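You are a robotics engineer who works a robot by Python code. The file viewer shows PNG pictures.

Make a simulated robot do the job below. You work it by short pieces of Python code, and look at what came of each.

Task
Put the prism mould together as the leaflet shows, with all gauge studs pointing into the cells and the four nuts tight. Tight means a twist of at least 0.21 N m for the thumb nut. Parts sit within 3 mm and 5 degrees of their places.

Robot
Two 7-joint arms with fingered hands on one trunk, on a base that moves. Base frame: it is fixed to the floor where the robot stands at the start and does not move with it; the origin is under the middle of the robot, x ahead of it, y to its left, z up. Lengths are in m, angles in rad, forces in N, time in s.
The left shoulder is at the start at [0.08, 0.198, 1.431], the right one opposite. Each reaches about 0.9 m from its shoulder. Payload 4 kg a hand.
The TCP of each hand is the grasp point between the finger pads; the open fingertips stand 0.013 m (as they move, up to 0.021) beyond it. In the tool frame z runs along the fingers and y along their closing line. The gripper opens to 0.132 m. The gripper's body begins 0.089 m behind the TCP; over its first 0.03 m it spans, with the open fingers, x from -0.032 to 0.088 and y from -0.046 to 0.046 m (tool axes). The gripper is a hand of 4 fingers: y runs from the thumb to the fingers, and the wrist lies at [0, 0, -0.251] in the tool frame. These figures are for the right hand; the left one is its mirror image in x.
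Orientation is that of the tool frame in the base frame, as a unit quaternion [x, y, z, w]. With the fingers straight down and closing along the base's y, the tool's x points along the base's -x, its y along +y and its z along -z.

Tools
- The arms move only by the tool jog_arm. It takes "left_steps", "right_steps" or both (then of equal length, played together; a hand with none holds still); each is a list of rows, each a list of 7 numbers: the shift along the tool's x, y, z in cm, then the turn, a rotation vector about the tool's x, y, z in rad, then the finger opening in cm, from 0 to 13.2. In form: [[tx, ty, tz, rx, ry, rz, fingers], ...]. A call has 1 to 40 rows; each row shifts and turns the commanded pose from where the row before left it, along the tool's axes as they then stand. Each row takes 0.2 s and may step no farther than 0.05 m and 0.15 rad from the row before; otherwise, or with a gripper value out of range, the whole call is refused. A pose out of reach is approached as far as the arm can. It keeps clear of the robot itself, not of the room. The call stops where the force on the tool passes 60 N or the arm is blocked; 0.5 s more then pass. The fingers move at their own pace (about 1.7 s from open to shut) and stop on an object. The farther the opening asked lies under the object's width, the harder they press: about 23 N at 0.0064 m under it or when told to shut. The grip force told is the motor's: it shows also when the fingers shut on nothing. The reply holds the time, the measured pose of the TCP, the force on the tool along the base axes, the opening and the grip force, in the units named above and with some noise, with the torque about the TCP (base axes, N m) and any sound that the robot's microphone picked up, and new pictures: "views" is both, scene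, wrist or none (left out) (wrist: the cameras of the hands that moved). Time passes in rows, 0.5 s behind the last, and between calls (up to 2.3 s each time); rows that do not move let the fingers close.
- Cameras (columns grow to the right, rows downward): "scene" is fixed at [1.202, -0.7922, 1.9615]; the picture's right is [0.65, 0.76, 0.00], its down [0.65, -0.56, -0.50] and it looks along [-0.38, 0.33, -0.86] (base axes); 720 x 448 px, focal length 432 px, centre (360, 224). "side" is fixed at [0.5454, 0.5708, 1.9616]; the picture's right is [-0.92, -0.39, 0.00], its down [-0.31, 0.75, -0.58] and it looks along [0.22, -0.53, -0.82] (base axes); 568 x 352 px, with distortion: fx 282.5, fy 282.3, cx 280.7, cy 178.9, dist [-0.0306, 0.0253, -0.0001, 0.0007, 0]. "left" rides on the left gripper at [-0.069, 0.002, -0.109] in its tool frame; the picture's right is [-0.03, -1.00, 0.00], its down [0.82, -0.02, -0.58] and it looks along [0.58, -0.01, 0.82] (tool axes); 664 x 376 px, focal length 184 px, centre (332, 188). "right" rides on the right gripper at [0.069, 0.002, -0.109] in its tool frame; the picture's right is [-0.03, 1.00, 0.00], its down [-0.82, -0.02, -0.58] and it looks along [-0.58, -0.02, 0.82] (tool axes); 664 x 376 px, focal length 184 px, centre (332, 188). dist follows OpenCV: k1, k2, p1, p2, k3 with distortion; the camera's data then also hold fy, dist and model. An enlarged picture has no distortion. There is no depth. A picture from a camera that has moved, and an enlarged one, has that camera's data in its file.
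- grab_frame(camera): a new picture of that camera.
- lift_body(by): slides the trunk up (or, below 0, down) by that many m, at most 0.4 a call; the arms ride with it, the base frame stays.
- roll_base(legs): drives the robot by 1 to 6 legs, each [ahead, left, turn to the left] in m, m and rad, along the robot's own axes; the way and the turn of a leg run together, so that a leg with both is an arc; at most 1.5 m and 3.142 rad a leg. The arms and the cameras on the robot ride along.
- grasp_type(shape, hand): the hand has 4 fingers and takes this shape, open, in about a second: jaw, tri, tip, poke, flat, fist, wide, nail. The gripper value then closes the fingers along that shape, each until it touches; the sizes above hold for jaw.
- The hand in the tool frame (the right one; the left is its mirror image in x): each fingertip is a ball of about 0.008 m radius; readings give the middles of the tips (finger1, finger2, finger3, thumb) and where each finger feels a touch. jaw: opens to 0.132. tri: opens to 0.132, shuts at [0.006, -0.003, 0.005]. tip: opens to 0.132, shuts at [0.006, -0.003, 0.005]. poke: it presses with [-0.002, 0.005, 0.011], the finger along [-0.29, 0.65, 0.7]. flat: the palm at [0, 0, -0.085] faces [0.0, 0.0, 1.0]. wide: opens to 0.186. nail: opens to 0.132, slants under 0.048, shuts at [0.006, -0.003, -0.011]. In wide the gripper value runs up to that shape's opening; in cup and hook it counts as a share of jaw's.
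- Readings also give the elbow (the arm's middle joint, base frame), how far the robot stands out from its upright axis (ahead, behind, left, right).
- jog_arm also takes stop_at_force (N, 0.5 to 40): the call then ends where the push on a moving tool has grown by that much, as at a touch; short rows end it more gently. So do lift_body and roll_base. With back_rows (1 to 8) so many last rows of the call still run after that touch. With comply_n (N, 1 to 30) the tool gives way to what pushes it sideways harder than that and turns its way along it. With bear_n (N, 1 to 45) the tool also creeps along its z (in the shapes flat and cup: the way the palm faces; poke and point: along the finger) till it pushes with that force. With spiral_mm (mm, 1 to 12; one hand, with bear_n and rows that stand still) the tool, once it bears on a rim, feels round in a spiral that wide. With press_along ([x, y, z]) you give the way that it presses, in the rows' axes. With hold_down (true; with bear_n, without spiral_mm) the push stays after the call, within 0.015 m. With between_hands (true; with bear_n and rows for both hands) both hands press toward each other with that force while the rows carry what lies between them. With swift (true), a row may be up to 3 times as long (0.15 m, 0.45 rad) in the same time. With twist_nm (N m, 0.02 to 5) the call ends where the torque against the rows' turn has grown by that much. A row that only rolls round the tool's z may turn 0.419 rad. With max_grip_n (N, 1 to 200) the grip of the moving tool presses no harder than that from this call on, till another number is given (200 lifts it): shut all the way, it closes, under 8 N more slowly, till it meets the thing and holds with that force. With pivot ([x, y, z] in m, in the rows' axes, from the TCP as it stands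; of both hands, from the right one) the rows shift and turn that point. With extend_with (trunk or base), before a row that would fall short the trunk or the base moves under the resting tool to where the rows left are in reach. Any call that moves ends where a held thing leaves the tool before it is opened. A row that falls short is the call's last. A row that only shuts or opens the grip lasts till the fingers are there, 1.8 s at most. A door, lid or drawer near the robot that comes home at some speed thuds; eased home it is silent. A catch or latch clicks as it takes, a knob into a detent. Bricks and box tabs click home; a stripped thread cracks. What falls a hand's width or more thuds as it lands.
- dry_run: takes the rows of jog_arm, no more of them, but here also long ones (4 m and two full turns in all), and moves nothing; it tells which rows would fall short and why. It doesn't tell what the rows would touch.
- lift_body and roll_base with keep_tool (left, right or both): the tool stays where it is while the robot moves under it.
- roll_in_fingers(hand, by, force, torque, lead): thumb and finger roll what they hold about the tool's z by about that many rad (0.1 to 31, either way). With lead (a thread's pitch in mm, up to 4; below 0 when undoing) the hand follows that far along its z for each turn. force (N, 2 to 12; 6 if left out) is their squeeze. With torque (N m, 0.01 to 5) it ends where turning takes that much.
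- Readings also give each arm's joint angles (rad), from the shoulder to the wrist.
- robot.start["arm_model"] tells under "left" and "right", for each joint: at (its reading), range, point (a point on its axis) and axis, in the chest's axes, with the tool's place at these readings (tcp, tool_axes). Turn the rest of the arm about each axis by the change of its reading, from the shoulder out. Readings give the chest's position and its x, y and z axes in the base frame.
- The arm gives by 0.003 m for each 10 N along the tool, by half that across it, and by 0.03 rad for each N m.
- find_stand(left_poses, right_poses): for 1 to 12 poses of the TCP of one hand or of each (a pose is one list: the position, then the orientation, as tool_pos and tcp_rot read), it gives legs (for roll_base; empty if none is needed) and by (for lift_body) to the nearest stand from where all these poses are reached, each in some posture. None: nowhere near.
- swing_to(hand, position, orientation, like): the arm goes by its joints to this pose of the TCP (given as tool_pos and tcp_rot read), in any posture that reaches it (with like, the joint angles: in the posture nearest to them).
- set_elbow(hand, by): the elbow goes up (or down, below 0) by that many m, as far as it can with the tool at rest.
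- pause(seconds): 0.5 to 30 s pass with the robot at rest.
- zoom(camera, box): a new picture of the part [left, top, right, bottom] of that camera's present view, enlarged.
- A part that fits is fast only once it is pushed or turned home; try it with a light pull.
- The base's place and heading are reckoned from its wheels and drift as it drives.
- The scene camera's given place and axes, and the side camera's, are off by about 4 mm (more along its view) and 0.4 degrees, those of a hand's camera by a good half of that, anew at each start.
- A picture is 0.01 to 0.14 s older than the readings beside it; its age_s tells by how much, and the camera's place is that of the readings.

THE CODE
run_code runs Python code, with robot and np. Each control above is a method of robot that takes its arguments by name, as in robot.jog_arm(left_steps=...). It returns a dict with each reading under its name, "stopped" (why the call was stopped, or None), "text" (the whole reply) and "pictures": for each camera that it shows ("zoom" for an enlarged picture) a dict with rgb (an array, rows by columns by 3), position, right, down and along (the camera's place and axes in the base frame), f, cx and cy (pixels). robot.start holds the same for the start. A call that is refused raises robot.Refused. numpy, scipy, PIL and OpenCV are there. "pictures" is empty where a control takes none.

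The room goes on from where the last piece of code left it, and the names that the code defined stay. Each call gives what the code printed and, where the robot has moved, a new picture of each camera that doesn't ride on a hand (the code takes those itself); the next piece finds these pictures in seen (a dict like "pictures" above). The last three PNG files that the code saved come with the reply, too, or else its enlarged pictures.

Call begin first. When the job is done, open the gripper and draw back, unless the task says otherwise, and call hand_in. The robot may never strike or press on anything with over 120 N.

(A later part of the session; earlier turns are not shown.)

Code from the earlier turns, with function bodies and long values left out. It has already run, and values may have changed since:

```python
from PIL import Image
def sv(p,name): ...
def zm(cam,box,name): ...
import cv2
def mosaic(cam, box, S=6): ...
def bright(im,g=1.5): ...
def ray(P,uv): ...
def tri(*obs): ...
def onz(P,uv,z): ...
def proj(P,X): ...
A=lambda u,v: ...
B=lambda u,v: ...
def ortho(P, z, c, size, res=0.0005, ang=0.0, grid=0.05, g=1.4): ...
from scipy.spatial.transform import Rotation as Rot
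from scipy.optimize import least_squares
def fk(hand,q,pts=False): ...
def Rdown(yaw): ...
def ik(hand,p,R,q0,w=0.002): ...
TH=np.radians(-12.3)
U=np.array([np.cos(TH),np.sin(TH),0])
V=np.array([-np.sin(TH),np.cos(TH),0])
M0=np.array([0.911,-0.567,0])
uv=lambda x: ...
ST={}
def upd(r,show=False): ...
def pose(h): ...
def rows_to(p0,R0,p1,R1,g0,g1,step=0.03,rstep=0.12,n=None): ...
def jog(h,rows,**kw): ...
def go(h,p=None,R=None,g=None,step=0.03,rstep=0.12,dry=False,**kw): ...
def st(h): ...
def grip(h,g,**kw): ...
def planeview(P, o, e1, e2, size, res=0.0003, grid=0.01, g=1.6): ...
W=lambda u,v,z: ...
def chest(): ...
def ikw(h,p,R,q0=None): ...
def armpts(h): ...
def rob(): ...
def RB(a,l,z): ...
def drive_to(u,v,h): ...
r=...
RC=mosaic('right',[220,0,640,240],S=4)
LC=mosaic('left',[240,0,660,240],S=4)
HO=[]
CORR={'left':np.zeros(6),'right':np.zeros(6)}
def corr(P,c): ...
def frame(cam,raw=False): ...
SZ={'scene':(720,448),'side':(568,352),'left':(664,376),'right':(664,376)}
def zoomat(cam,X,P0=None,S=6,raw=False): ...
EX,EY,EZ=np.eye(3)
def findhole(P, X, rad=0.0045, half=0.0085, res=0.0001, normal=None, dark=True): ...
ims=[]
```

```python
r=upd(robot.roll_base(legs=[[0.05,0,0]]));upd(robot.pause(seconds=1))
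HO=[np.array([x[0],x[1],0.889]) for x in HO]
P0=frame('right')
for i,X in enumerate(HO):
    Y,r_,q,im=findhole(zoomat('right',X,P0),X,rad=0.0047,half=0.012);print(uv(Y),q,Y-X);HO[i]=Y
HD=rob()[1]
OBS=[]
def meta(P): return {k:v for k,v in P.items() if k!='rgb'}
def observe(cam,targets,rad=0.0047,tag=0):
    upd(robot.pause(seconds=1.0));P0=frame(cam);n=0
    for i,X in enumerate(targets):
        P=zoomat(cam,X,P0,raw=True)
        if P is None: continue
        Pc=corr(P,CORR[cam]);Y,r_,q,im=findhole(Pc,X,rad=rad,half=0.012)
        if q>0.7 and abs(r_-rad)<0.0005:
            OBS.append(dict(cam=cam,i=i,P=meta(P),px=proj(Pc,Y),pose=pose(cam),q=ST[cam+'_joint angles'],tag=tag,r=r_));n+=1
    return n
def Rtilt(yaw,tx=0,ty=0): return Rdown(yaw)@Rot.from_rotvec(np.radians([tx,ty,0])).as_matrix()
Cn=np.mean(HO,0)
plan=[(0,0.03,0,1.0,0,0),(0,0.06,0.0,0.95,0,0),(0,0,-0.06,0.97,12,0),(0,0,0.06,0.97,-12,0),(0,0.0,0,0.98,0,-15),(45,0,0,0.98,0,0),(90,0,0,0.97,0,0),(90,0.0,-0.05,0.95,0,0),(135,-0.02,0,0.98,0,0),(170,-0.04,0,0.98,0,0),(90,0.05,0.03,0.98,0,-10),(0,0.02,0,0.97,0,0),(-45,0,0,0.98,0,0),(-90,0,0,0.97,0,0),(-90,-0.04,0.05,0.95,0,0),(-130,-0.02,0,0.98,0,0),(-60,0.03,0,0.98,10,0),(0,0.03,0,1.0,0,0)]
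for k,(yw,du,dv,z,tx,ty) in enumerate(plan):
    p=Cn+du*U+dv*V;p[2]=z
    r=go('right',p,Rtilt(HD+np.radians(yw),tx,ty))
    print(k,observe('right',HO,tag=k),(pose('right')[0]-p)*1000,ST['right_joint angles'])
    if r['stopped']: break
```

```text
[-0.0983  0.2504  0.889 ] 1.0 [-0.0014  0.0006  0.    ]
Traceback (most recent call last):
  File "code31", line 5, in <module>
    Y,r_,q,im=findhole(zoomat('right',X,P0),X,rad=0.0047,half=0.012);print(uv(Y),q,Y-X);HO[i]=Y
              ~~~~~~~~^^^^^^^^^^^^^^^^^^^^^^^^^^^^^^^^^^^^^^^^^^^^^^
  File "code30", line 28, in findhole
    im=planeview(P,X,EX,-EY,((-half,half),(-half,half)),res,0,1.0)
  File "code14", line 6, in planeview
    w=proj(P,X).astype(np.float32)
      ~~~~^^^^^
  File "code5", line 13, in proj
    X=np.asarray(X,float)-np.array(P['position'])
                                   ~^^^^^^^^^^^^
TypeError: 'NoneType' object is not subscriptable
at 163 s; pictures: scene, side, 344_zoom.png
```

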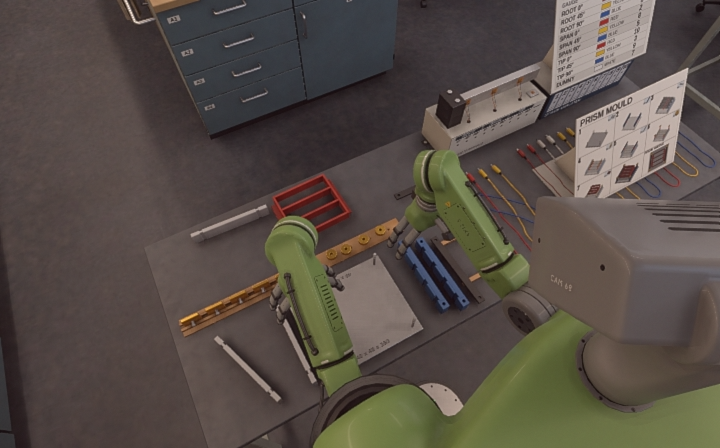

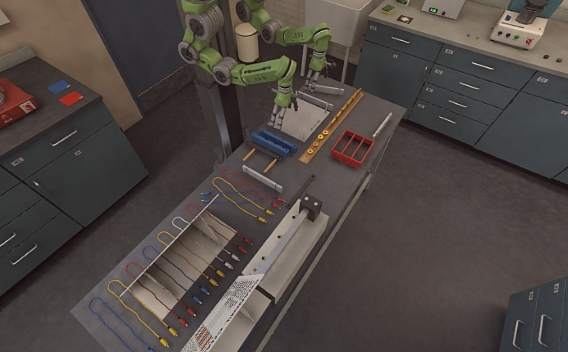

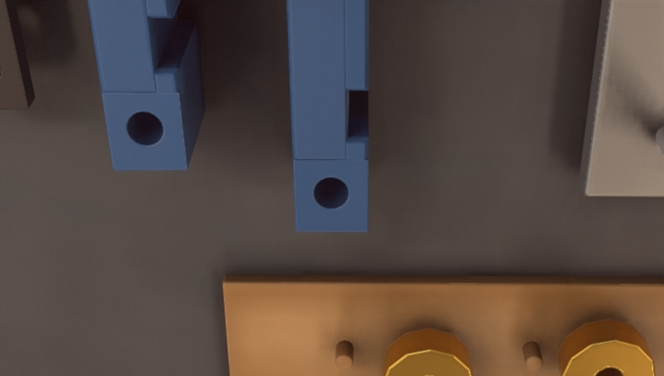

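```python
HD=rob()[1]
OBS=[]
def meta(P): return {k:v for k,v in P.items() if k!='rgb'}
def observe(cam,targets,rad=0.0047,tag=0):
    upd(robot.pause(seconds=1.0));P0=frame(cam);n=0
    for i,X in enumerate(targets):
        P=zoomat(cam,X,P0,raw=True)
        if P is None: continue
        Pc=corr(P,CORR[cam]);Y,r_,q,im=findhole(Pc,X,rad=rad,half=0.013)
        if q>0.7 and abs(r_-rad)<0.0005:
            OBS.append(dict(cam=cam,i=i,P=meta(P),px=proj(Pc,Y),pose=pose(cam),q=ST[cam+'_joint angles'],tag=tag,r=r_));n+=1
    return n
def Rtilt(yaw,tx=0,ty=0): return Rdown(yaw)@Rot.from_rotvec(np.radians([tx,ty,0])).as_matrix()
Cn=np.mean(HO,0)
plan=[(0,0.03,0,1.0,0,0),(0,0.05,0.0,0.96,0,0),(0,0,-0.06,0.98,12,0),(0,0,0.06,0.98,-12,0),(0,0.0,0,0.98,0,-15),(45,0,0,0.98,0,0),(90,0,0,0.97,0,0),(90,0.0,-0.05,0.96,0,0),(135,-0.02,0,0.98,0,0),(160,-0.04,0,0.98,0,0),(90,0.03,0.03,0.98,0,-10),(0,0.02,0,0.97,0,0),(-45,0,0,0.98,0,0),(-90,0,0,0.97,0,0),(-90,-0.04,0.05,0.96,0,0),(-130,-0.02,0,0.98,0,0),(-60,0.03,0,0.98,10,0),(0,0.03,0,1.0,0,0)]
for k,(yw,du,dv,z,tx,ty) in enumerate(plan):
    p=Cn+du*U+dv*V;p[2]=z
    r=go('right',p,Rtilt(HD+np.radians(yw),tx,ty))
    print(k,observe('right',HO,tag=k),(pose('right')[0]-p)*1000,ST['right_joint angles'])
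    if r['stopped']: break
sv(frame('right'),'a.png')
```

```text
0 4 [-0.9309  1.54    0.4   ] [-0.035, -0.885, 1.393, 1.428, 2.147, 2.515, 0.611]
1 4 [ 0.2282 -0.5994  0.4   ] [-0.052, -0.913, 1.237, 1.527, 2.267, 2.342, 0.763]
2 3 [-0.3377  0.0718 -1.2   ] [-0.38, -0.667, 1.34, 1.182, 1.958, 2.494, 0.902]
STOPPED: stopped in row 5 (right hand): the arm was blocked (arm near the robot's body); the commanded pose is now the measured one
3 3 [-10.3014 -51.5737   1.4   ] [0.01, -0.737, 1.29, 1.349, 2.234, 2.44, 0.632]
at 172 s; pictures: scene, side, a.png
```

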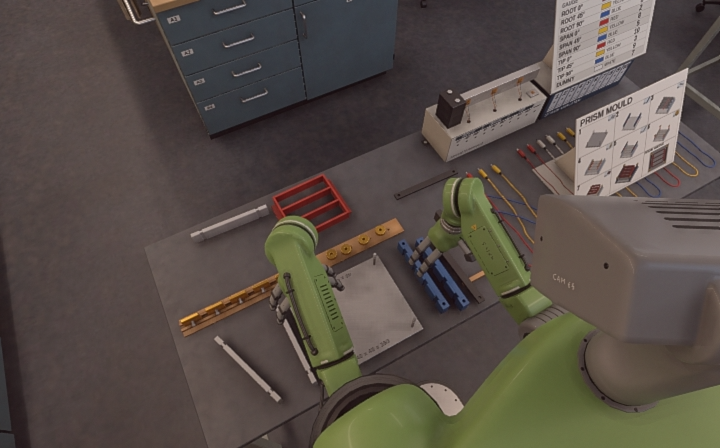

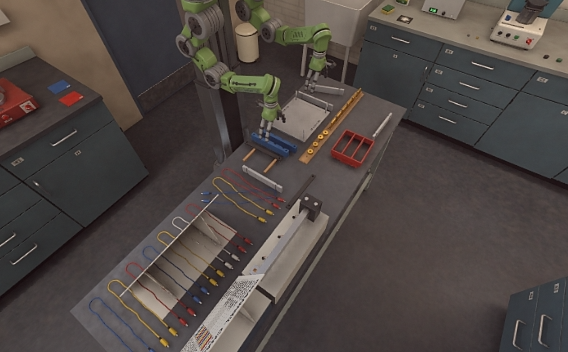

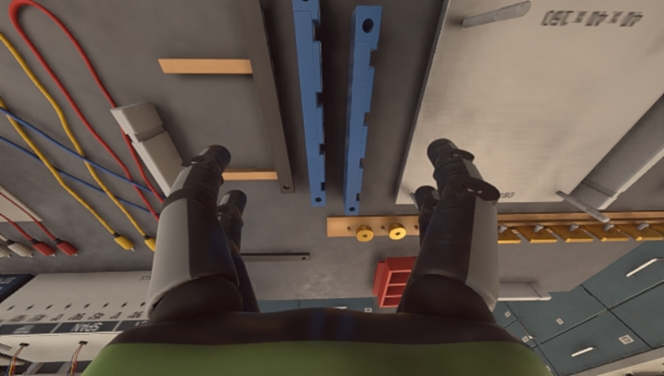

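```python
go('right',W(-0.01,0.25,1.0),Rdown(HD))
r=upd(robot.roll_base(legs=[[-0.07,0,0]]));upd(robot.pause(seconds=1));print(uv(rob()[0]))
HD=rob()[1]
go('right',W(0.04,0.26,1.0),Rdown(HD))
go('left',W(0.03,-0.1,1.02),Rdown(HD))
upd(robot.set_elbow(hand='right',by=-0.05));upd(robot.set_elbow(hand='left',by=-0.05));st('right');st('left')
OBS=[]
for k,(yw,du,dv,z,tx,ty) in enumerate(plan):
    p=Cn+du*U+dv*V;p[2]=z
    r=go('right',p,Rtilt(HD+np.radians(yw),tx,ty))
    print(k,observe('right',HO,tag=k),(pose('right')[0]-p)*1000,ST['right_joint angles'])
    if r['stopped']: break
sv(frame('right'),'a.png')
```

```text
[0.4707 0.0805 0.    ]
right p [ 1.0104 -0.3238  1.0017] uv [0.0453 0.2588] yaw 167.26 z [ 0.002  -0.0002 -1.    ] F [0.3, -0.1, -0.2] T [0.01, -0.01, 0.0] gap 0.1319 0.1 q [-0.065, -0.548, 1.292, 1.243, 2.046, 2.637, 0.541]
left p [ 0.9202 -0.6699  1.0212] uv [ 0.0309 -0.0986] yaw 167.37 z [-0.002   0.0002 -1.    ] F [0.6, 0.3, 0.3] T [-0.03, 0.06, 0.01] gap 0.132 0.1 q [-0.04, -0.672, 1.656, 0.911, 2.213, 2.428, -2.457]
0 4 [ 0.5691  0.34   -0.6   ] [-0.033, -0.546, 1.285, 1.25, 2.058, 2.621, 0.522]
1 4 [-2.1718  0.7006 -0.4   ] [-0.031, -0.581, 1.159, 1.332, 2.183, 2.464, 0.641]
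2 3 [-0.7377  1.0718  0.4   ] [-0.312, -0.335, 1.171, 1.052, 1.925, 2.527, 0.805]
3 3 [ 1.6986 -0.7737 -1.5   ] [0.262, -0.363, 1.171, 1.079, 2.37, 2.503, 0.398]
4 2 [ 0.5805 -0.4509  1.1   ] [-0.033, -0.588, 1.052, 1.503, 2.419, 2.101, 0.878]
5 4 [0.8805 1.8491 0.1   ] [-0.028, -0.452, 1.295, 1.025, 2.236, 2.388, -0.086]
6 4 [-2.0195 -1.2509 -0.3   ] [-0.033, -0.489, 1.365, 0.932, 2.32, 2.276, -0.791]
7 4 [ 0.832  -0.6986 -1.6   ] [-0.164, -0.473, 1.318, 0.939, 2.347, 2.224, -0.637]
8 4 [-0.2786  0.5885  1.3   ] [-0.024, -0.442, 1.459, 0.742, 2.374, 2.192, -1.532]
9 4 [-0.1377 -0.2721  1.2   ] [-0.03, -0.346, 1.452, 0.621, 2.396, 2.142, -1.934]
10 3 [-0.0218 -0.0714 -1.2   ] [0.178, -0.625, 1.417, 0.991, 2.489, 2.279, -0.969]
11 4 [-0.1605  0.5097 -0.5   ] [-0.03, -0.487, 1.148, 1.197, 2.264, 2.354, 0.717]
12 4 [1.0805 0.4491 0.5   ] [-0.026, -0.351, 1.019, 1.236, 2.199, 2.445, 1.44]
13 3 [-0.9195 -0.4509  0.1   ] [-0.033, -0.257, 0.831, 1.356, 2.152, 2.506, 2.183]
14 4 [1.7108 1.2756 0.9   ] [0.096, -0.086, 0.735, 1.232, 2.225, 2.409, 2.128]
15 4 [-1.7786 -1.3115 -1.2   ] [-0.033, -0.119, 0.691, 1.401, 2.084, 2.59, 2.815]
16 2 [-0.0309 -1.36    2.4   ] [-0.089, -0.391, 1.19, 1.03, 1.97, 2.628, 1.595]
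17 4 [-0.2309  0.64   -2.4   ] [-0.028, -0.611, 1.363, 1.11, 2.255, 2.372, 0.71]
at 229 s; pictures: scene, side, a.png
```

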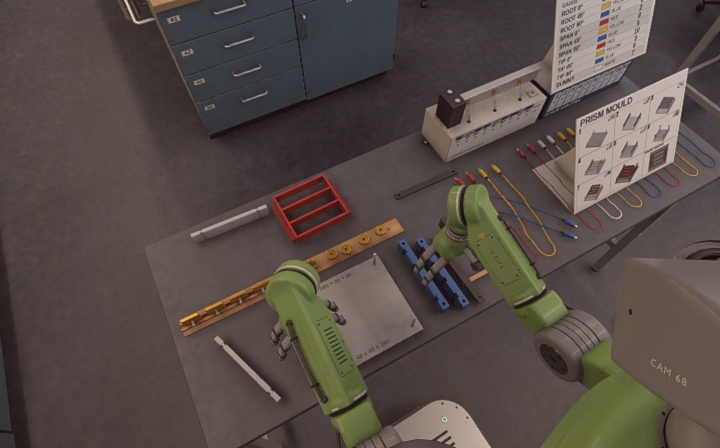

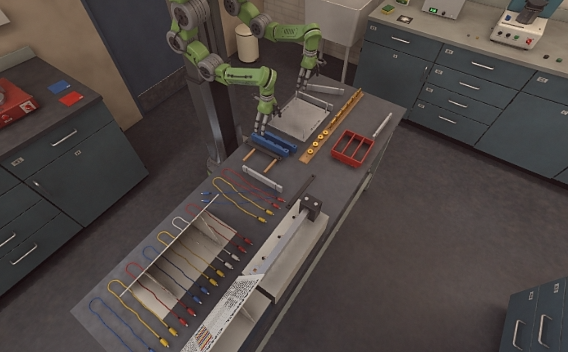

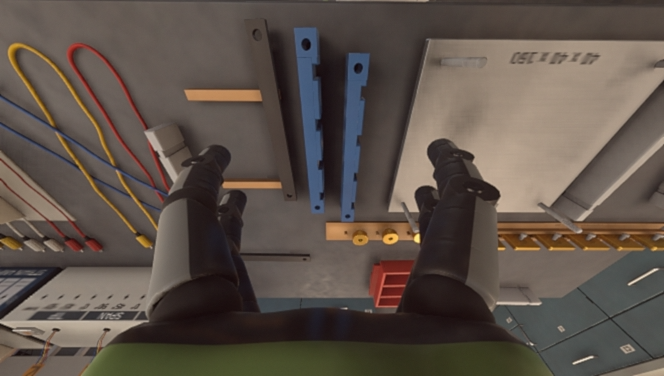

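```python
def solve(obs,cams,X0,fs=False):
    def res(p):
        X=p[6*len(cams):6*len(cams)+3*len(X0)].reshape(-1,3);out=[]
        for o in obs:
            k=cams.index(o['cam']);P=corr(o['P'],p[6*k:6*k+6])
            if fs: P['f']=P['f']*(1+p[-1])
            d=np.linalg.norm(X[o['i']]-P['position'])
            a,b=ray(P,o['px']);w=X[o['i']]-a;e=w-b*(w@b)
            out.append(e*1000)
        return np.concatenate(out)
    s=least_squares(res,np.r_[np.zeros(6*len(cams)),np.ravel(X0),np.zeros(1 if fs else 0)],loss='soft_l1',f_scale=0.3,x_scale=0.001)
    return s
s=solve(OBS,['right'],HO);print(s.x[:6]*1000);X=s.x[6:].reshape(-1,3);print(X,np.linalg.norm(X[0]-X[1]),np.linalg.norm(X[2]-X[3]))
E=s.fun.reshape(-1,3);print('rms',np.sqrt((E**2).sum(1).mean()))
for k in range(18): print(k,np.array([e for e,o in zip(E,OBS) if o['tag']==k]).round(2).tolist())
# mount consistency
for o in OBS[::6]:
    p,R=o['pose'];print(R.T@(o['P']['position']-p),R.T@o['P']['along'],R.T@o['P']['right'],o['P']['f'],o['r'])
```

```text
[ 1.518  -0.4318 -1.6141  4.7827  0.8306  1.7786]
[[ 0.8707 -0.304   0.8909]
 [ 1.0646 -0.3546  0.8902]
 [ 0.9005 -0.262   0.8906]
 [ 1.0953 -0.3108  0.8896]] 0.20044055675673536 0.20088491263844985
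rms 0.9378974375977778
0 [[-0.09, 0.05, 0.1], [0.36, 0.24, -0.05], [-0.02, 0.18, 0.08], [0.33, -0.09, 0.02]]
1 [[-0.13, -0.53, 0.08], [-0.3, -0.58, 0.12], [-0.21, -0.59, -0.0], [-0.36, -1.02, -0.13]]
2 [[-0.52, -0.77, 0.03], [-0.24, -1.3, -0.37], [-0.53, -0.65, -0.12]]
3 [[-0.45, 0.09, 0.43], [-1.05, 0.08, -0.02], [-0.5, 0.07, 0.43]]
4 [[0.07, -0.1, -0.1], [0.11, -0.15, -0.16]]
5 [[-0.39, 0.32, 0.28], [-1.41, 0.48, -0.36], [-0.4, 0.23, 0.3], [-1.53, 0.26, -0.46]]
6 [[0.06, -1.24, 0.39], [0.09, -0.99, 0.64], [0.11, -1.02, 0.07], [0.07, -0.93, 0.39]]
7 [[0.01, 0.54, -0.06], [0.56, 0.53, 0.03], [0.25, 0.87, -0.01], [0.36, 0.59, 0.13]]
8 [[1.05, 0.52, -0.47], [0.76, 0.66, 0.14], [1.12, 0.85, -0.25], [0.45, 0.82, 0.09]]
9 [[-0.13, -0.19, 0.05], [-0.55, -0.41, -0.29], [-0.46, -0.04, -0.03], [-0.71, -0.31, -0.66]]
10 [[-0.9, -0.4, 0.22], [-0.28, -0.6, 0.42], [-0.9, -0.34, -0.06]]
11 [[0.09, 0.25, -0.06], [0.16, 0.4, -0.06], [0.18, 0.3, -0.06], [0.01, 0.0, 0.0]]
12 [[0.21, 1.47, 0.3], [0.23, 0.88, 0.11], [0.36, 1.41, 0.52], [0.38, 0.67, 0.33]]
13 [[0.46, -0.95, -0.58], [0.3, -1.33, 0.02], [0.39, -0.87, -0.64]]
14 [[0.33, -0.11, -0.12], [-0.19, -0.35, -0.06], [0.2, -0.09, -0.07], [-0.19, -0.41, -0.18]]
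15 [[-0.28, 1.04, 0.25], [-0.42, 0.48, -0.37], [-0.44, 0.86, 0.36], [-0.52, 0.42, -0.44]]
16 [[0.64, 1.73, 0.46], [0.47, 1.31, 0.71]]
17 [[0.61, -0.27, -0.61], [0.72, -0.46, 0.01], [0.68, -0.26, -0.63], [0.64, -0.94, -0.03]]
[ 0.0669  0.0025 -0.1083] [-0.5739 -0.0179  0.8187] [-0.0263  0.9997  0.0034] 1105.6 0.004681006457666169
[ 0.069   0.0006 -0.1084] [-0.5777 -0.0125  0.8162] [-0.0257  0.9996 -0.0027] 1105.6 0.004716674893080496
[ 0.0694  0.0006 -0.1092] [-0.5789 -0.0121  0.8153] [-0.0233  0.9997 -0.0016] 1105.6 0.004700294139499273
[ 0.0684  0.0015 -0.1093] [-0.5763 -0.0137  0.8171] [-0.0247  0.9996 -0.0006] 1105.6 0.004733209047472433
[ 0.0689  0.0011 -0.1082] [-0.5788 -0.0135  0.8153] [-0.0245  0.9997 -0.0008] 1105.8 0.004710126994299039
[ 0.0686  0.0012 -0.1091] [-0.5748 -0.0153  0.8182] [-0.0254  0.9997  0.0008] 1105.8 0.00472749573153675
[ 0.0706  0.0014 -0.1093] [-0.5781 -0.0116  0.8159] [-0.0241  0.9998 -0.0029] 1106.8 0.004718842070293521
[ 0.0687  0.0021 -0.1094] [-0.5771 -0.0139  0.8166] [-0.0246  0.9998 -0.0004] 1105.6 0.004732039638887815
[ 0.0682  0.0031 -0.1092] [-0.5786 -0.0168  0.8155] [-0.0259  0.9997  0.0022] 1105.6 0.004747127784853739
[ 0.0691  0.0014 -0.1087] [-0.5788 -0.0143  0.8154] [-0.0224  0.9998  0.0016] 1105.6 0.004742165113312711
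[ 0.0678  0.0012 -0.1102] [-0.5776 -0.0129  0.8162] [-0.0244  0.9997 -0.0016] 1105.6 0.004709013783818282
at 229 s; pictures: none, as the robot has not moved
```

```python
CORR['right']=s.x[:6].copy();HO=[x.copy() for x in X]
def probe(tag):
    P0=frame('right');P=zoomat('right',HO[1],P0);Y,r_,q,im=findhole(P,HO[1],rad=0.0047)
    px=proj(P,Y);a=(px-[P['cx'],P['cy']])/P['f']
    p,R=pose('right')
    print(tag,'tcp',(p*1000).round(1),ST['right_tcp_rot'],'cam',(P['position']*1000).round(1),P['along'],'ang',(a*1000).round(1),'hole',((Y-HO[1])*1000).round(2)[:2],ST['right_joint angles'],ST['chest position'])
for i in range(5):
    upd(robot.pause(seconds=1.0));probe('rest')
for i in range(6):
    jog('right',[[0,0.5*(-1)**i,0,0,0,0,13.2]]);probe('move');upd(robot.pause(seconds=1.0));probe('rest')
sv(frame('right'),'a.png')
```

```text
rest tcp [1011.3 -311.5  997.5] [0.994, -0.112, 0.001, 0.001] cam [1077.9 -329.4 1109.1] [-0.5551  0.1375 -0.8203] ang [ 143.1 -648.6] hole [-0.63  0.47] [-0.028, -0.611, 1.363, 1.11, 2.255, 2.372, 0.71] [1.3848, -0.5886, 1.4327]
rest tcp [1011.3 -311.5  997.5] [0.994, -0.112, 0.001, 0.001] cam [1077.9 -329.4 1109.1] [-0.5551  0.1375 -0.8203] ang [ 143.1 -648.6] hole [-0.63  0.47] [-0.028, -0.611, 1.363, 1.11, 2.255, 2.372, 0.71] [1.3848, -0.5886, 1.4327]
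rest tcp [1011.3 -311.5  997.5] [0.994, -0.112, 0.001, 0.001] cam [1077.9 -329.4 1109.1] [-0.5551  0.1375 -0.8203] ang [ 143.1 -648.6] hole [-0.64  0.46] [-0.028, -0.611, 1.363, 1.11, 2.255, 2.372, 0.71] [1.3848, -0.5886, 1.4327]
rest tcp [1011.3 -311.5  997.5] [0.994, -0.112, 0.001, 0.001] cam [1077.9 -329.4 1109.1] [-0.5551  0.1375 -0.8203] ang [ 143.1 -648.6] hole [-0.64  0.46] [-0.028, -0.611, 1.363, 1.11, 2.255, 2.372, 0.71] [1.3848, -0.5886, 1.4327]
rest tcp [1011.3 -311.5  997.5] [0.994, -0.112, 0.001, 0.001] cam [1077.9 -329.4 1109.1] [-0.5551  0.1375 -0.8203] ang [ 143.2 -648.6] hole [-0.63  0.46] [-0.028, -0.611, 1.363, 1.11, 2.255, 2.372, 0.71] [1.3848, -0.5886, 1.4327]
move tcp [1011.4 -315.6  998. ] [0.994, -0.112, 0.001, 0.001] cam [1077.1 -334.1 1108.4] [-0.5536  0.138  -0.8212] ang [ 119.5 -648.9] hole [0.05 0.04] [-0.04, -0.606, 1.358, 1.11, 2.255, 2.372, 0.724] [1.3848, -0.5888, 1.4327]
rest tcp [1011.5 -315.4  998. ] [0.994, -0.112, 0.001, 0.001] cam [1077.2 -333.9 1108.4] [-0.5535  0.1375 -0.8214] ang [ 118.8 -651.6] hole [0.65 0.18] [-0.04, -0.606, 1.358, 1.11, 2.255, 2.374, 0.723] [1.3848, -0.5886, 1.4327]
move tcp [1011.7 -311.   997. ] [0.994, -0.112, 0.001, 0.002] cam [1079.4 -329.4 1107.7] [-0.5551  0.1378 -0.8203] ang [ 141.2 -647. ] hole [0.68 0.84] [-0.024, -0.611, 1.358, 1.114, 2.258, 2.37, 0.71] [1.3848, -0.5886, 1.4327]
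rest tcp [1012.1 -310.9  997.5] [0.994, -0.112, 0.001, 0.001] cam [1079.7 -329.4 1108.1] [-0.5551  0.1384 -0.8202] ang [ 147.6 -645.5] hole [ 0.44 -0.14] [-0.024, -0.613, 1.36, 1.114, 2.257, 2.372, 0.709] [1.3848, -0.5886, 1.4327]
move tcp [1010.3 -314.7  998.4] [0.994, -0.112, 0.001, 0.001] cam [1078.6 -333.7 1108.4] [-0.5542  0.1373 -0.821 ] ang [ 123.9 -645.9] hole [ 0.71 -0.49] [-0.038, -0.611, 1.36, 1.115, 2.253, 2.374, 0.719] [1.3848, -0.5888, 1.4327]
rest tcp [1009.9 -315.1  997.9] [0.994, -0.112, 0.001, 0.001] cam [1078.2 -334.  1107.9] [-0.5541  0.137  -0.8211] ang [ 121.3 -646.9] hole [ 0.64 -0.41] [-0.038, -0.607, 1.356, 1.115, 2.255, 2.374, 0.721] [1.3848, -0.5886, 1.4327]
move tcp [1010.9 -310.2  998.6] [0.994, -0.112, 0.0, 0.002] cam [1079.8 -327.4 1107.9] [-0.5548  0.1376 -0.8205] ang [ 146.1 -646.2] hole [0.81 1.94] [-0.023, -0.613, 1.361, 1.115, 2.255, 2.374, 0.705] [1.3849, -0.5886, 1.4327]
rest tcp [1010.6 -310.6  998.1] [0.994, -0.112, 0.001, 0.001] cam [1079.4 -327.9 1107.4] [-0.5548  0.1381 -0.8205] ang [ 149.  -646.3] hole [0.36 1.16] [-0.024, -0.611, 1.358, 1.115, 2.255, 2.372, 0.707] [1.3848, -0.5886, 1.4327]
move tcp [1011.4 -316.2  998.7] [0.994, -0.112, 0.001, 0.001] cam [1078.  -333.6 1108.4] [-0.5547  0.1365 -0.8208] ang [ 117.6 -646.5] hole [0.42 0.58] [-0.042, -0.609, 1.358, 1.117, 2.251, 2.377, 0.721] [1.3848, -0.5888, 1.4327]
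rest tcp [1011.5 -315.9  998.8] [0.994, -0.112, 0.001, 0.001] cam [1078.1 -333.3 1108.4] [-0.5548  0.136  -0.8208] ang [ 117.2 -643.5] hole [0.05 0.88] [-0.04, -0.611, 1.358, 1.117, 2.251, 2.377, 0.721] [1.3848, -0.5886, 1.4327]
move tcp [1011.7 -310.3  998.5] [0.994, -0.112, 0.001, 0.002] cam [1079.5 -328.1 1108.9] [-0.5538  0.1381 -0.8211] ang [ 144.2 -648.2] hole [1.12 1.54] [-0.024, -0.611, 1.36, 1.117, 2.253, 2.375, 0.705] [1.3847, -0.5885, 1.4327]
rest tcp [1011.7 -310.4  998.7] [0.994, -0.112, 0.001, 0.001] cam [1079.6 -328.3 1109. ] [-0.554   0.1384 -0.8209] ang [ 147.6 -644.7] hole [0.47 0.93] [-0.024, -0.611, 1.36, 1.117, 2.253, 2.375, 0.705] [1.3848, -0.5887, 1.4327]
at 244 s; pictures: scene, side, a.png
```

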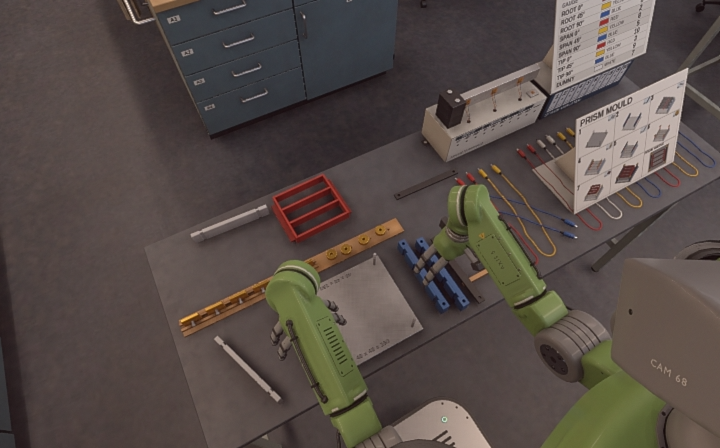

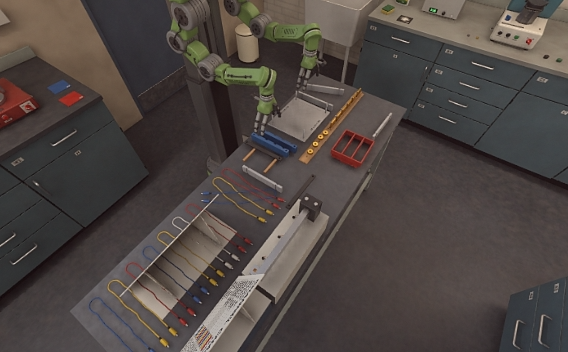

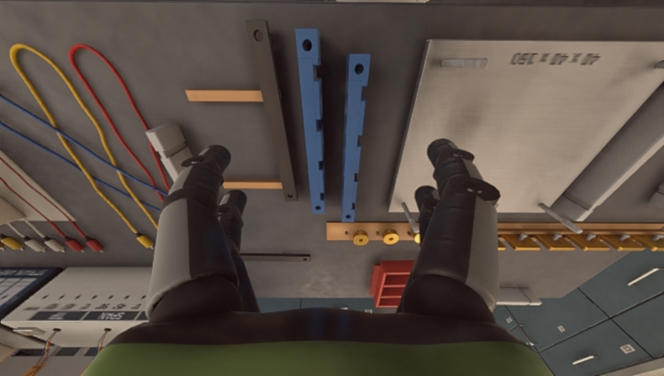

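```python
go('left',W(0.05,-0.25,1.02),Rdown(HD))
go('right',W(0.06,0.20,0.96),Rdown(HD));upd(robot.pause(seconds=1))
def mos(cam,box,S=6):
    P=mosaic(cam,box,S);return corr(P,CORR[cam]) if cam in CORR else P
RC=mos('right',[180,0,480,200]);sv(RC,'a.png')
Image.fromarray(ortho(RC,0.8903,(HO[0]+HO[1])/2,(0.25,0.06),res=0.00015,ang=np.arctan2(*(HO[1]-HO[0])[1::-1]),grid=0.01,g=1.6)).rotate(90,expand=True).save('b.png')
```

```text
at 247 s; pictures: scene, side, a.png, b.png
```

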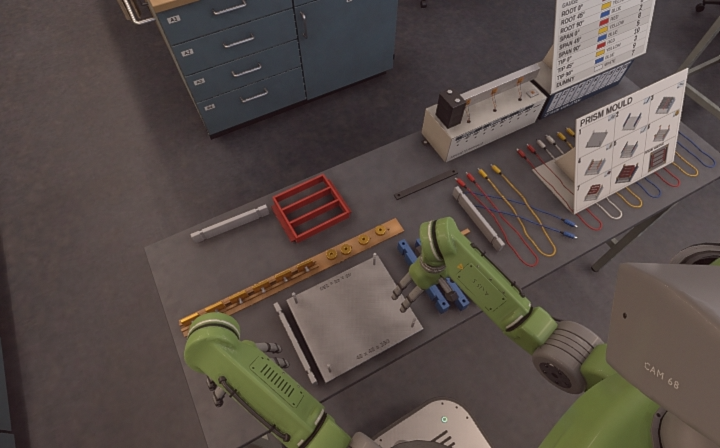

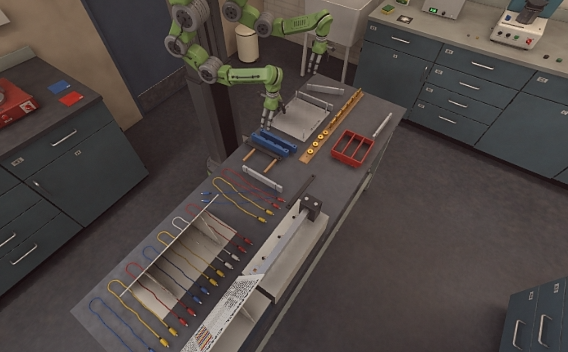

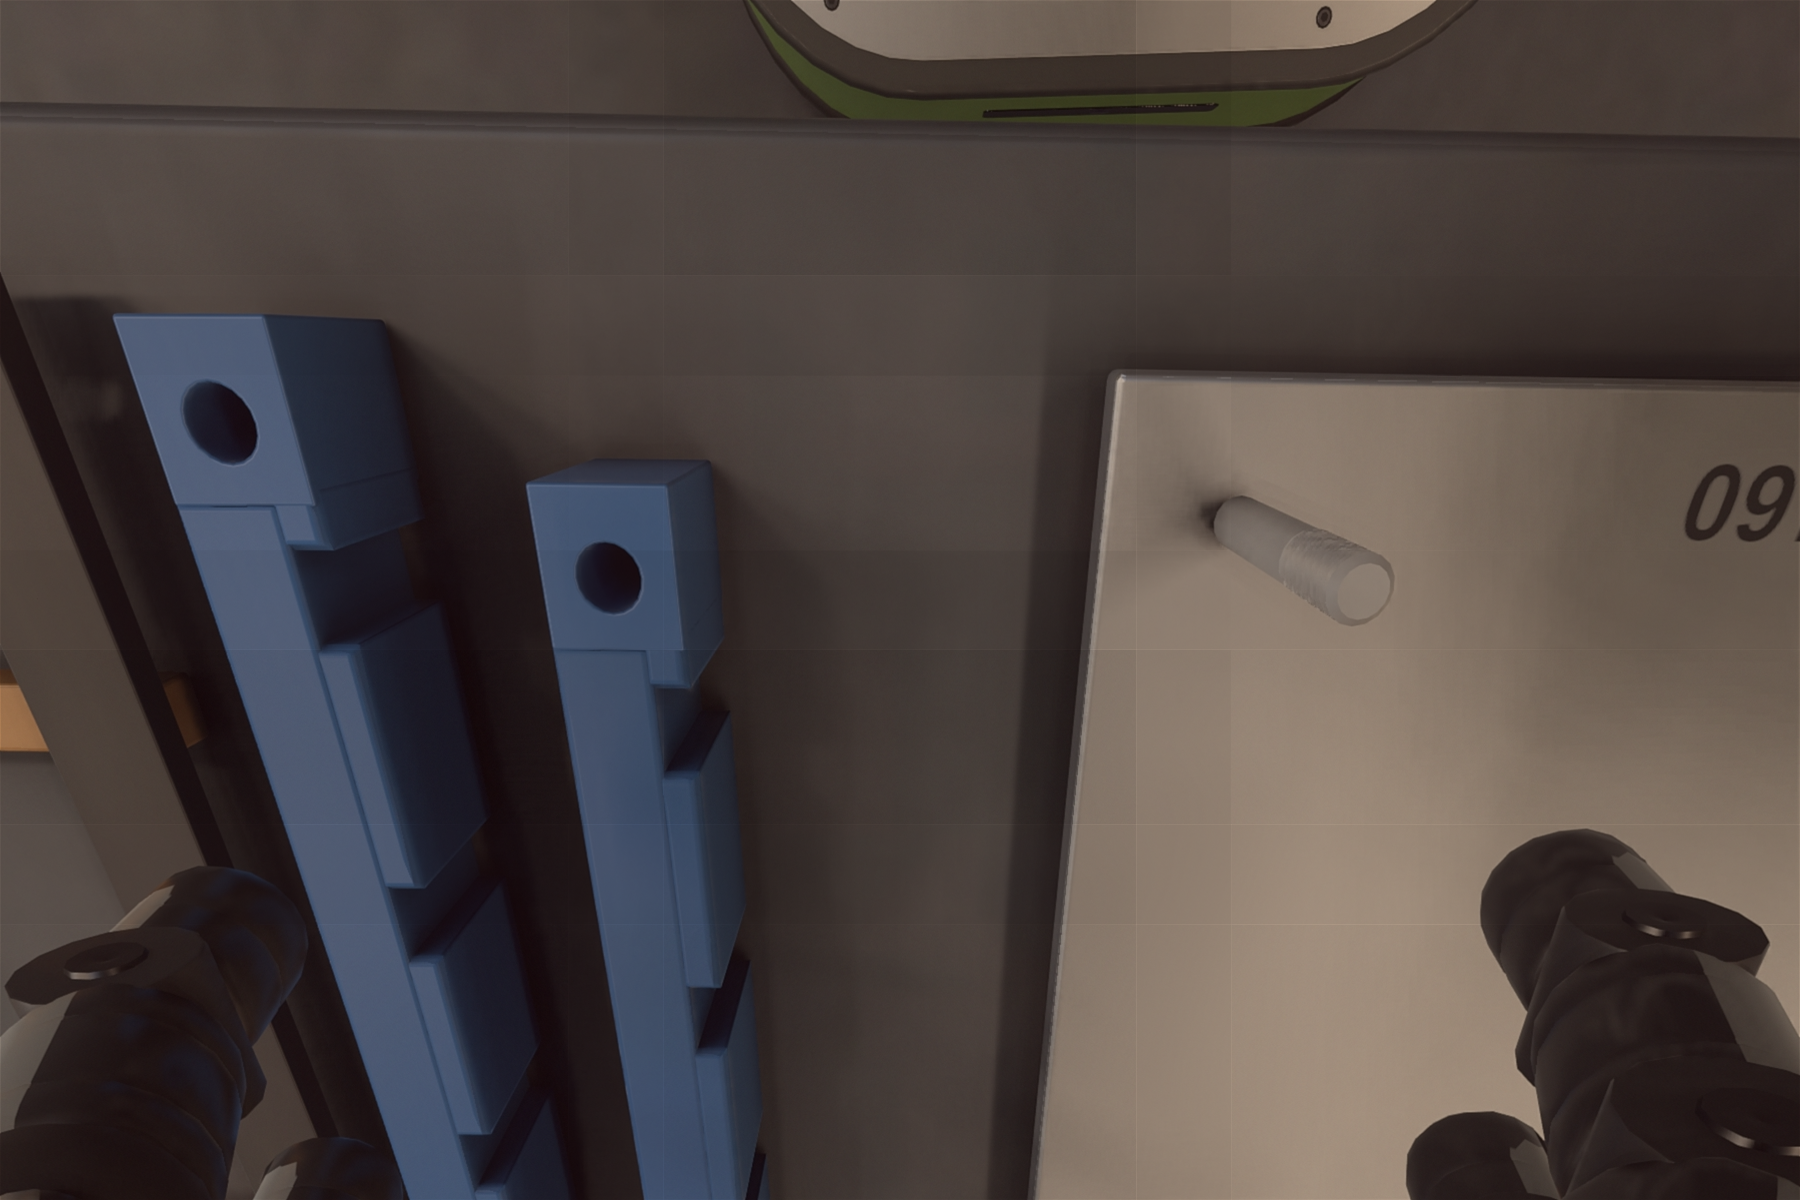

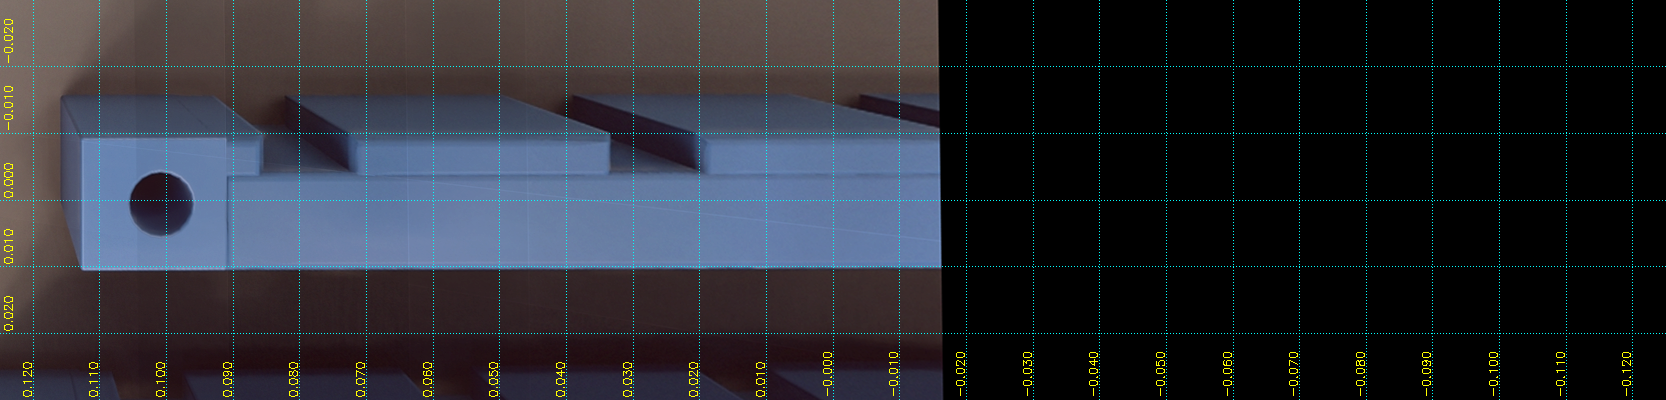

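```python
class View:
    def __init__(s,cam,S=5):
        s.cam=cam;s.S=S;s.P=frame(cam);s.W,s.H=SZ[cam];s.w,s.h=s.W/S,s.H/S;s.t={}
        s.xs=np.linspace(0,s.W-s.w,int(np.ceil((S-1)/0.7))+1);s.ys=np.linspace(0,s.H-s.h,int(np.ceil((S-1)/0.6))+1)
        s.C=np.array(s.P['position'],float);s.caps=[]
        if cam in('left','right'):
            s.Tt=tool_from_cam(cam,s.P)
        for h in('left','right'):
            p,R=s.Tt if h==cam else pose(h)
            for t in np.array(ST[h+'_fingertips']):
                sg=np.sign(t[1]);y=abs(t[1]);nail=t[2]<-0.004
                J=[t,[t[0],sg*(y+(0.02 if nail else 0.012)),t[2]-(0.012 if nail else 0.027)],[t[0],sg*(0.55*y+0.034+0.008*nail),-0.05],[t[0],sg*0.025,-0.095]]
                J=[p+R@np.array(j) for j in J]
                s.caps+=[(J[0],J[1],0.0105),(J[1],J[2],0.0125),(J[2],J[3],0.014)]
            if h!=cam: s.caps+=[(p+R@[0,0,-0.12],p+R@[0,0,-0.26],0.055),(p+R@[0,0,-0.13],p+R@[0.075*(1 if h=='right' else -1),0,-0.12],0.02)]
    def tile(s,i,j):
        if (i,j) not in s.t:
            x,y=float(s.xs[i]),float(s.ys[j]);P=robot.zoom(camera=s.cam,box=[x,y,x+s.w,y+s.h])['pictures']['zoom']
            s.t[i,j]=(P['rgb'].astype(np.float32),P['f']/s.P['f'],P['cx'],P['cy'])
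        return s.t[i,j]
    def sample(s,px,ctr=None):
        # px (N,...,2) in pixels of the plain picture
        c=px.reshape(len(px),-1,2).mean(1) if ctr is None else ctr
        I=np.abs(c[:,:1]-(s.xs+s.w/2)).argmin(1);J=np.abs(c[:,1:]-(s.ys+s.h/2)).argmin(1)
        out=np.zeros(px.shape[:-1]+(3,),np.float32)
        for i,j in set(zip(I,J)):
            m=(I==i)&(J==j);im,k,cx,cy=s.tile(i,j);q=px[m].reshape(m.sum(),-1,2)
            u=((q[...,0]-s.P['cx'])*k+cx-0.5).astype(np.float32);v=((q[...,1]-s.P['cy'])*k+cy-0.5).astype(np.float32)
            o=np.concatenate([cv2.remap(im,u[a:a+30000],v[a:a+30000],cv2.INTER_LINEAR,borderMode=cv2.BORDER_REPLICATE) for a in range(0,len(u),30000)])
            out[m]=o.reshape(out[m].shape)
        return out
    def image(s,px):
        f=px.reshape(-1,1,2);ok=(f[:,0,0]>0)&(f[:,0,0]<s.W)&(f[:,0,1]>0)&(f[:,0,1]<s.H)
        o=np.zeros((len(f),3),np.float32)
        if ok.any(): o[ok]=s.sample(f[ok])[:,0]
        return o.reshape(px.shape[:-1]+(3,))
    def crop(s,X,wpx=60,hpx=45,k=6):
        c=proj(s.P,X);a=c[0]+(np.arange(int(wpx*k))+0.5)/k-wpx/2;b=c[1]+(np.arange(int(hpx*k))+0.5)/k-hpx/2
        return s.image(np.stack(np.meshgrid(a,b),-1)),(lambda p:(p-c+[wpx/2,hpx/2])*k)
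    def plane(s,o,e1,e2,size,res=0.0002):
        a=np.arange(size[0][0],size[0][1],res)+res/2;b=np.arange(size[1][0],size[1][1],res)+res/2
        aa,bb=np.meshgrid(a,b);return s.image(proj(s.P,o+aa[...,None]*e1+bb[...,None]*e2))
    def visible(s,X,occ=()):
        px=proj(s.P,X);D=X-s.C;ok=(D@s.P['along']>0.02)&(px[:,0]>3)&(px[:,0]<s.W-3)&(px[:,1]>2)&(px[:,1]<(s.H-3 if s.cam in('scene','side') else 295))
        L=np.linalg.norm(D,axis=1);d=D/L[:,None]
        for a,b,r in s.caps:
            for t in np.linspace(0,1,max(3,int(np.linalg.norm(b-a)/r*2))):
                w=a+(b-a)*t-s.C;k=d@w;ok&=~((k>0)&(k<L+r)&(w@w-k*k<r*r))
        for (t,R),boxes in occ:
            o=R.T@(s.C-t);e=D@R;e=np.where(np.abs(e)<1e-9,1e-9,e)
            for lo,hi in boxes:
                t1=(np.array(lo)+0.0003-o)/e;t2=(np.array(hi)-0.0003-o)/e
                tn=np.minimum(t1,t2).max(1);tf=np.maximum(t1,t2).min(1);ok&=~((tn<tf)&(tn<1)&(tf>0))
        return ok
def camR(P): return np.array([P['right'],P['down'],P['along']],float).T
MOUNT={}
def setmount(cam,obs):
    ps=[];Rs=[]
    for o in obs:
        if o['cam']==cam:
            p,R=o['pose'];P=corr(o['P'],CORR[cam]);ps.append(R.T@(P['position']-p));Rs.append(R.T@camR(P))
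    MOUNT[cam]=(np.mean(ps,0),Rot.from_matrix(Rs).mean().as_matrix());print(cam,MOUNT[cam][0],MOUNT[cam][1].T)
def tool_from_cam(cam,P):
    if cam not in MOUNT: return pose(cam)
    t,Rm=MOUNT[cam];R=camR(P)@Rm.T;return np.array(P['position'])-R@t,R
setmount('right',OBS)
def samples(prims,Cobj,ds=0.002):
    X=[];T=[];K=[]
    for k,pr in enumerate(prims):
        if pr[0]=='seg':
            a,b=np.array(pr[1],float),np.array(pr[2],float);L=np.linalg.norm(b-a);n=int(np.clip(L/ds,2,40))
            x=a+(b-a)*((np.arange(n)+0.5)/n)[:,None]*(1-0.001/L)+(b-a)*0.0005/L;t=np.tile((b-a)/L,(n,1))
        elif pr[0]=='cir':
            an=np.linspace(0,2*np.pi,28,endpoint=False);x=np.array(pr[1])+pr[2]*np.c_[np.cos(an),np.sin(an),0*an];t=np.c_[-np.sin(an),np.cos(an),0*an]
        elif pr[0]=='cyl':
            a,b,r=np.array(pr[1],float),np.array(pr[2],float),pr[3];ax=(b-a)/np.linalg.norm(b-a);w=Cobj-a;w=w-ax*(w@ax);D=np.linalg.norm(w)
            if D<4*r: continue
            w/=D;e=np.cross(ax,w);n=max(3,int(np.linalg.norm(b-a)/ds));base=a+(b-a)*((np.arange(n)+0.5)/n)[:,None]+w*r*r/D
            x=np.vstack([base+sg*e*r*np.sqrt(1-r*r/D/D) for sg in(1,-1)]);t=np.tile(ax,(2*n,1))
        X.append(x);T.append(t);K+=[k]*len(x)
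    return np.vstack(X),np.vstack(T),np.array(K)
def moved(T,d): return T[0]+T[1]@d[:3],T[1]@Rot.from_rotvec(d[3:]).as_matrix()
def tmul(A,B): return A[0]+A[1]@B[0],A[1]@B[1]
def tinv(A): return -A[1].T@A[0],A[1].T
def tdiff(A,B):
    D=tmul(tinv(A),B);return np.r_[D[0]*1000,np.degrees(Rot.from_matrix(D[1]).as_rotvec())]
def fit(views,model,T0,sig=(5,5,0.5,0.2,0.2,3),rads=(0.003,0.0015,0.0008,0.0005),occ=(),gmin=1.5,quiet=False):
    views=views if isinstance(views,(list,tuple)) else [views]
    sg=np.r_[np.array(sig[:3])/1000,np.radians(sig[3:])];d=np.zeros(6)
    for rad in rads:
        T=moved(T0,d);M=[]
        for v in views:
            X,Tn,K=samples(model['prims'],T[1].T@(v.C-T[0]));Xw=X@T[1].T+T[0]
            ok=v.visible(Xw,list(occ)+[(T,model.get('boxes',[]))]);X,Tn,K,Xw=X[ok],Tn[ok],K[ok],Xw[ok]
            if not len(X): continue
            p=proj(v.P,Xw);t=proj(v.P,Xw+Tn@T[1].T*1e-4)-p;t/=np.linalg.norm(t,axis=1)[:,None];n=np.c_[-t[:,1],t[:,0]]
            sc=v.P['f']/((Xw-v.C)@v.P['along'])
            stp=0.5/v.S;m=int(np.ceil(max((rad*sc).max(),3/v.S)/stp))+4;o=np.arange(-m,m+1)*stp;tt=np.array([-2,-1,0,1,2])/v.S
            G=v.sample(p[:,None,None,:]+n[:,None,None,:]*o[None,:,None,None]+t[:,None,None,:]*tt[None,None,:,None],p).mean(2)
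            from scipy.ndimage import gaussian_filter1d as gf
            g=np.linalg.norm(gf(G,1.5,axis=1,order=1),axis=2)*2
            lim=np.maximum(rad*sc,3/v.S)[:,None];loc=np.zeros_like(g,bool);loc[:,1:-1]=(g[:,1:-1]>=g[:,2:])&(g[:,1:-1]>=g[:,:-2])
            sco=np.sqrt(g)*np.exp(-0.5*(o/lim)**2*1.5)*loc*(np.abs(o)<=lim);k=np.clip(sco.argmax(1),1,len(o)-2);i=np.arange(len(k))
            a,b,c=g[i,k-1],g[i,k],g[i,k+1];off=o[k]+stp*np.clip(0.5*(a-c)/(a-2*b+c-1e-9),-1,1)
            good=(sco.max(1)>0)&(b>gmin);M.append((v,X[good],(p+n*off[:,None])[good],n[good],sc[good],K[good],len(X)))
        def res(e,prior=True):
            Tq=moved(T0,e)
            r=np.concatenate([((proj(v.P,X@Tq[1].T+Tq[0])-q)*n).sum(1)/sc*1000 for v,X,q,n,sc,K,N in M])
            fs=max(0.12,rad*150)
            return np.r_[np.sign(r)*fs*np.sqrt(np.log1p((r/fs)**2))/0.5,e/sg] if prior else r
        s_=least_squares(res,d,x_scale=sg);d=s_.x
    r=res(d,False);T=moved(T0,d);N=sum(m[-1] for m in M)
    cov=np.sqrt(np.diag(np.linalg.inv(s_.jac.T@s_.jac)))
    info=dict(M=M,r=r,inl=float(np.sum(np.abs(r)<0.3)/N),n=N,d=tdiff(T0,T),sd=np.r_[cov[:3]*1000,np.degrees(cov[3:])])
    if not quiet: print('fit n=%d inl=%.2f med=%.2f'%(N,info['inl'],np.median(np.abs(r))),'d',info['d'].round(2))
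    return T,info
def overlay(v,items,X,wpx=60,hpx=45,k=6,g=1.5,occ=()):
    im,f=v.crop(X,wpx,hpx,k);im=bright(im,g).copy()
    for (model,T),col in zip(items,[(255,255,0),(0,255,0),(255,0,255),(0,255,255)]*3):
        Xo,_,_=samples(model['prims'],T[1].T@(v.C-T[0]),0.001);Xw=Xo@T[1].T+T[0]
        for p in f(proj(v.P,Xw[v.visible(Xw,list(occ)+[(T_,m.get('boxes',[])) for m,T_ in items])])):
            if 0<=p[0]<im.shape[1] and 0<=p[1]<im.shape[0]: cv2.circle(im,(int(p[0]),int(p[1])),1,col,-1)
    return im
def Rz(a): return Rot.from_euler('z',a).as_matrix()
PX,PY=0.1,0.1175
PINS=[np.array([a*PX,b*PY,0]) for a,b in[(1,1),(-1,1),(1,-1),(-1,-1)]]
ZP=0.865
TM=(W(-0.001,0.0327,ZP),Rz(TH+np.radians(-2.2)))
v=View('right',6)
PLATE=dict(prims=[('cyl',p+[0,0,0.004],p+[0,0,0.036],0.004) for p in PINS]+[('cir',p+[0,0,0.062],0.00275) for p in PINS])
ims=[overlay(v,[(PLATE,TM)],TM[0]+TM[1]@(p+[0,0,0.03]),70,60,6) for p in PINS[:2]]
Image.fromarray(np.hstack(ims)).save('a.png')
```

```text
right [ 0.0701  0.0033 -0.1096] [[-0.0257  0.9997 -0.0018]
 [-0.8188 -0.0221 -0.5736]
 [-0.5735 -0.0133  0.8191]]
at 247 s; pictures: a.png
```

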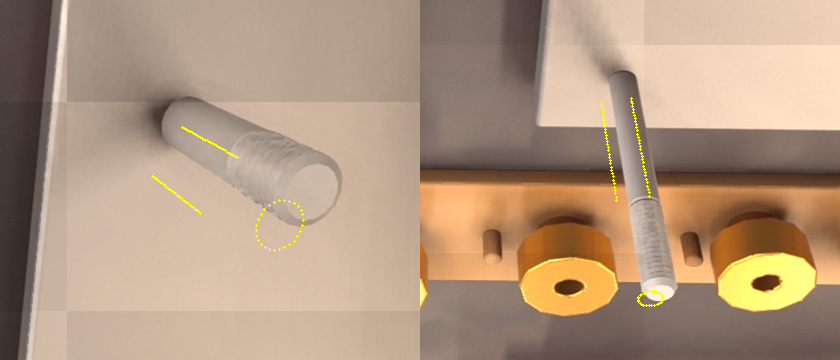

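```python
def uncrop(v,X,q,wpx,hpx,k): return proj(v.P,X)+np.array(q)/k-[wpx/2,hpx/2]
a=uncrop(v,TM[0]+TM[1]@(PINS[0]+[0,0,0.03]),(313,192),70,60,6);b=uncrop(v,TM[0]+TM[1]@(PINS[1]+[0,0,0.03]),(238,292),70,60,6)
a0=uncrop(v,TM[0]+TM[1]@(PINS[0]+[0,0,0.03]),(183,120),70,60,6);b0=uncrop(v,TM[0]+TM[1]@(PINS[1]+[0,0,0.03]),(203,79),70,60,6)
for z in (0.925,0.927,0.929): print(z,uv(onz(v.P,a,z)),uv(onz(v.P,b,z)),np.linalg.norm(onz(v.P,a,z)-onz(v.P,b,z)))
for z in (0.862,0.865): print(z,uv(onz(v.P,a0,z)),uv(onz(v.P,b0,z)),np.linalg.norm(onz(v.P,a0,z)-onz(v.P,b0,z)))
A0,B0=onz(v.P,a,0.927),onz(v.P,b,0.927);ya=np.arctan2(*(A0-B0)[1::-1]);c=(A0+B0)/2-Rz(ya)@[0,PY,0];c[2]=ZP
TM=(c,Rz(ya))
CYL=dict(prims=[('cyl',p+[0,0,0.004],p+[0,0,0.036],0.004) for p in PINS])
TMs=[];ims=[]
for k,(u_,v_,z,yw) in enumerate([(0.06,0.20,0.96,0),(0.09,0.04,0.99,0),(0.0,0.12,0.99,-90),(0.03,0.0,0.99,90),(0.07,-0.03,0.98,0)]):
    if k: go('right',W(u_,v_,z),Rdown(HD+np.radians(yw)));upd(robot.pause(seconds=1));v=View('right',6)
    T,inf=fit(v,CYL,TM,sig=(5,5,0.01,0.1,0.1,2),rads=(0.003,0.0015,0.0008,0.0005));print(uv(T[0]),np.degrees(np.arctan2(T[1][1,0],T[1][0,0])),inf['sd'].round(2));TMs.append(T)
    if k==0: TM=T
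    if k in(1,2): ims.append(np.hstack([overlay(v,[(PLATE,T)],T[0]+T[1]@(p+[0,0,0.03]),70,60,5,g=1.2) for p in PINS]))
Image.fromarray(np.vstack(ims)).save('a.png')
```

```text
0.925 [0.1067 0.1423 0.925 ] [-0.097   0.1519  0.925 ] 0.20385598038855138
0.927 [0.107 0.143 0.927] [-0.0938  0.1525  0.927 ] 0.20103569132998386
0.929 [0.1074 0.1438 0.929 ] [-0.0906  0.1531  0.929 ] 0.1982154022714163
0.862 [0.1073 0.1428 0.862 ] [-0.0965  0.1511  0.862 ] 0.20387815362275205
0.865 [0.1076 0.1435 0.865 ] [-0.0932  0.1518  0.865 ] 0.2009314249930125
fit n=87 inl=0.55 med=0.11 d [ 1.47  0.12  0.   -0.   -0.01  0.39]
[0.0025 0.0305 0.865 ] -14.619626679122396 [0.11 0.17 0.01 0.1  0.1  0.04]
fit n=128 inl=0.52 med=0.22 d [-2.34 -0.71 -0.   -0.    0.   -0.29]
[0.0002 0.0299 0.865 ] -14.914524683084448 [0.11 0.71 0.01 0.1  0.1  0.29]
fit n=64 inl=0.52 med=0.04 d [ 0.24 -0.48  0.    0.    0.    0.38]
[0.0028 0.03   0.865 ] -14.236521950568473 [3.94 0.19 0.01 0.1  0.1  1.04]
fit n=96 inl=0.51 med=0.07 d [-1.17 -0.57 -0.    0.    0.   -0.36]
[0.0013 0.03   0.865 ] -14.979217958719005 [0.15 0.15 0.01 0.1  0.1  0.04]
fit n=113 inl=0.63 med=0.11 d [-2.48 -2.28  0.    0.   -0.   -0.98]
[-0.      0.0283  0.865 ] -15.600031422062811 [0.35 0.9  0.01 0.1  0.1  0.35]
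at 263 s; pictures: scene, side, a.png
```

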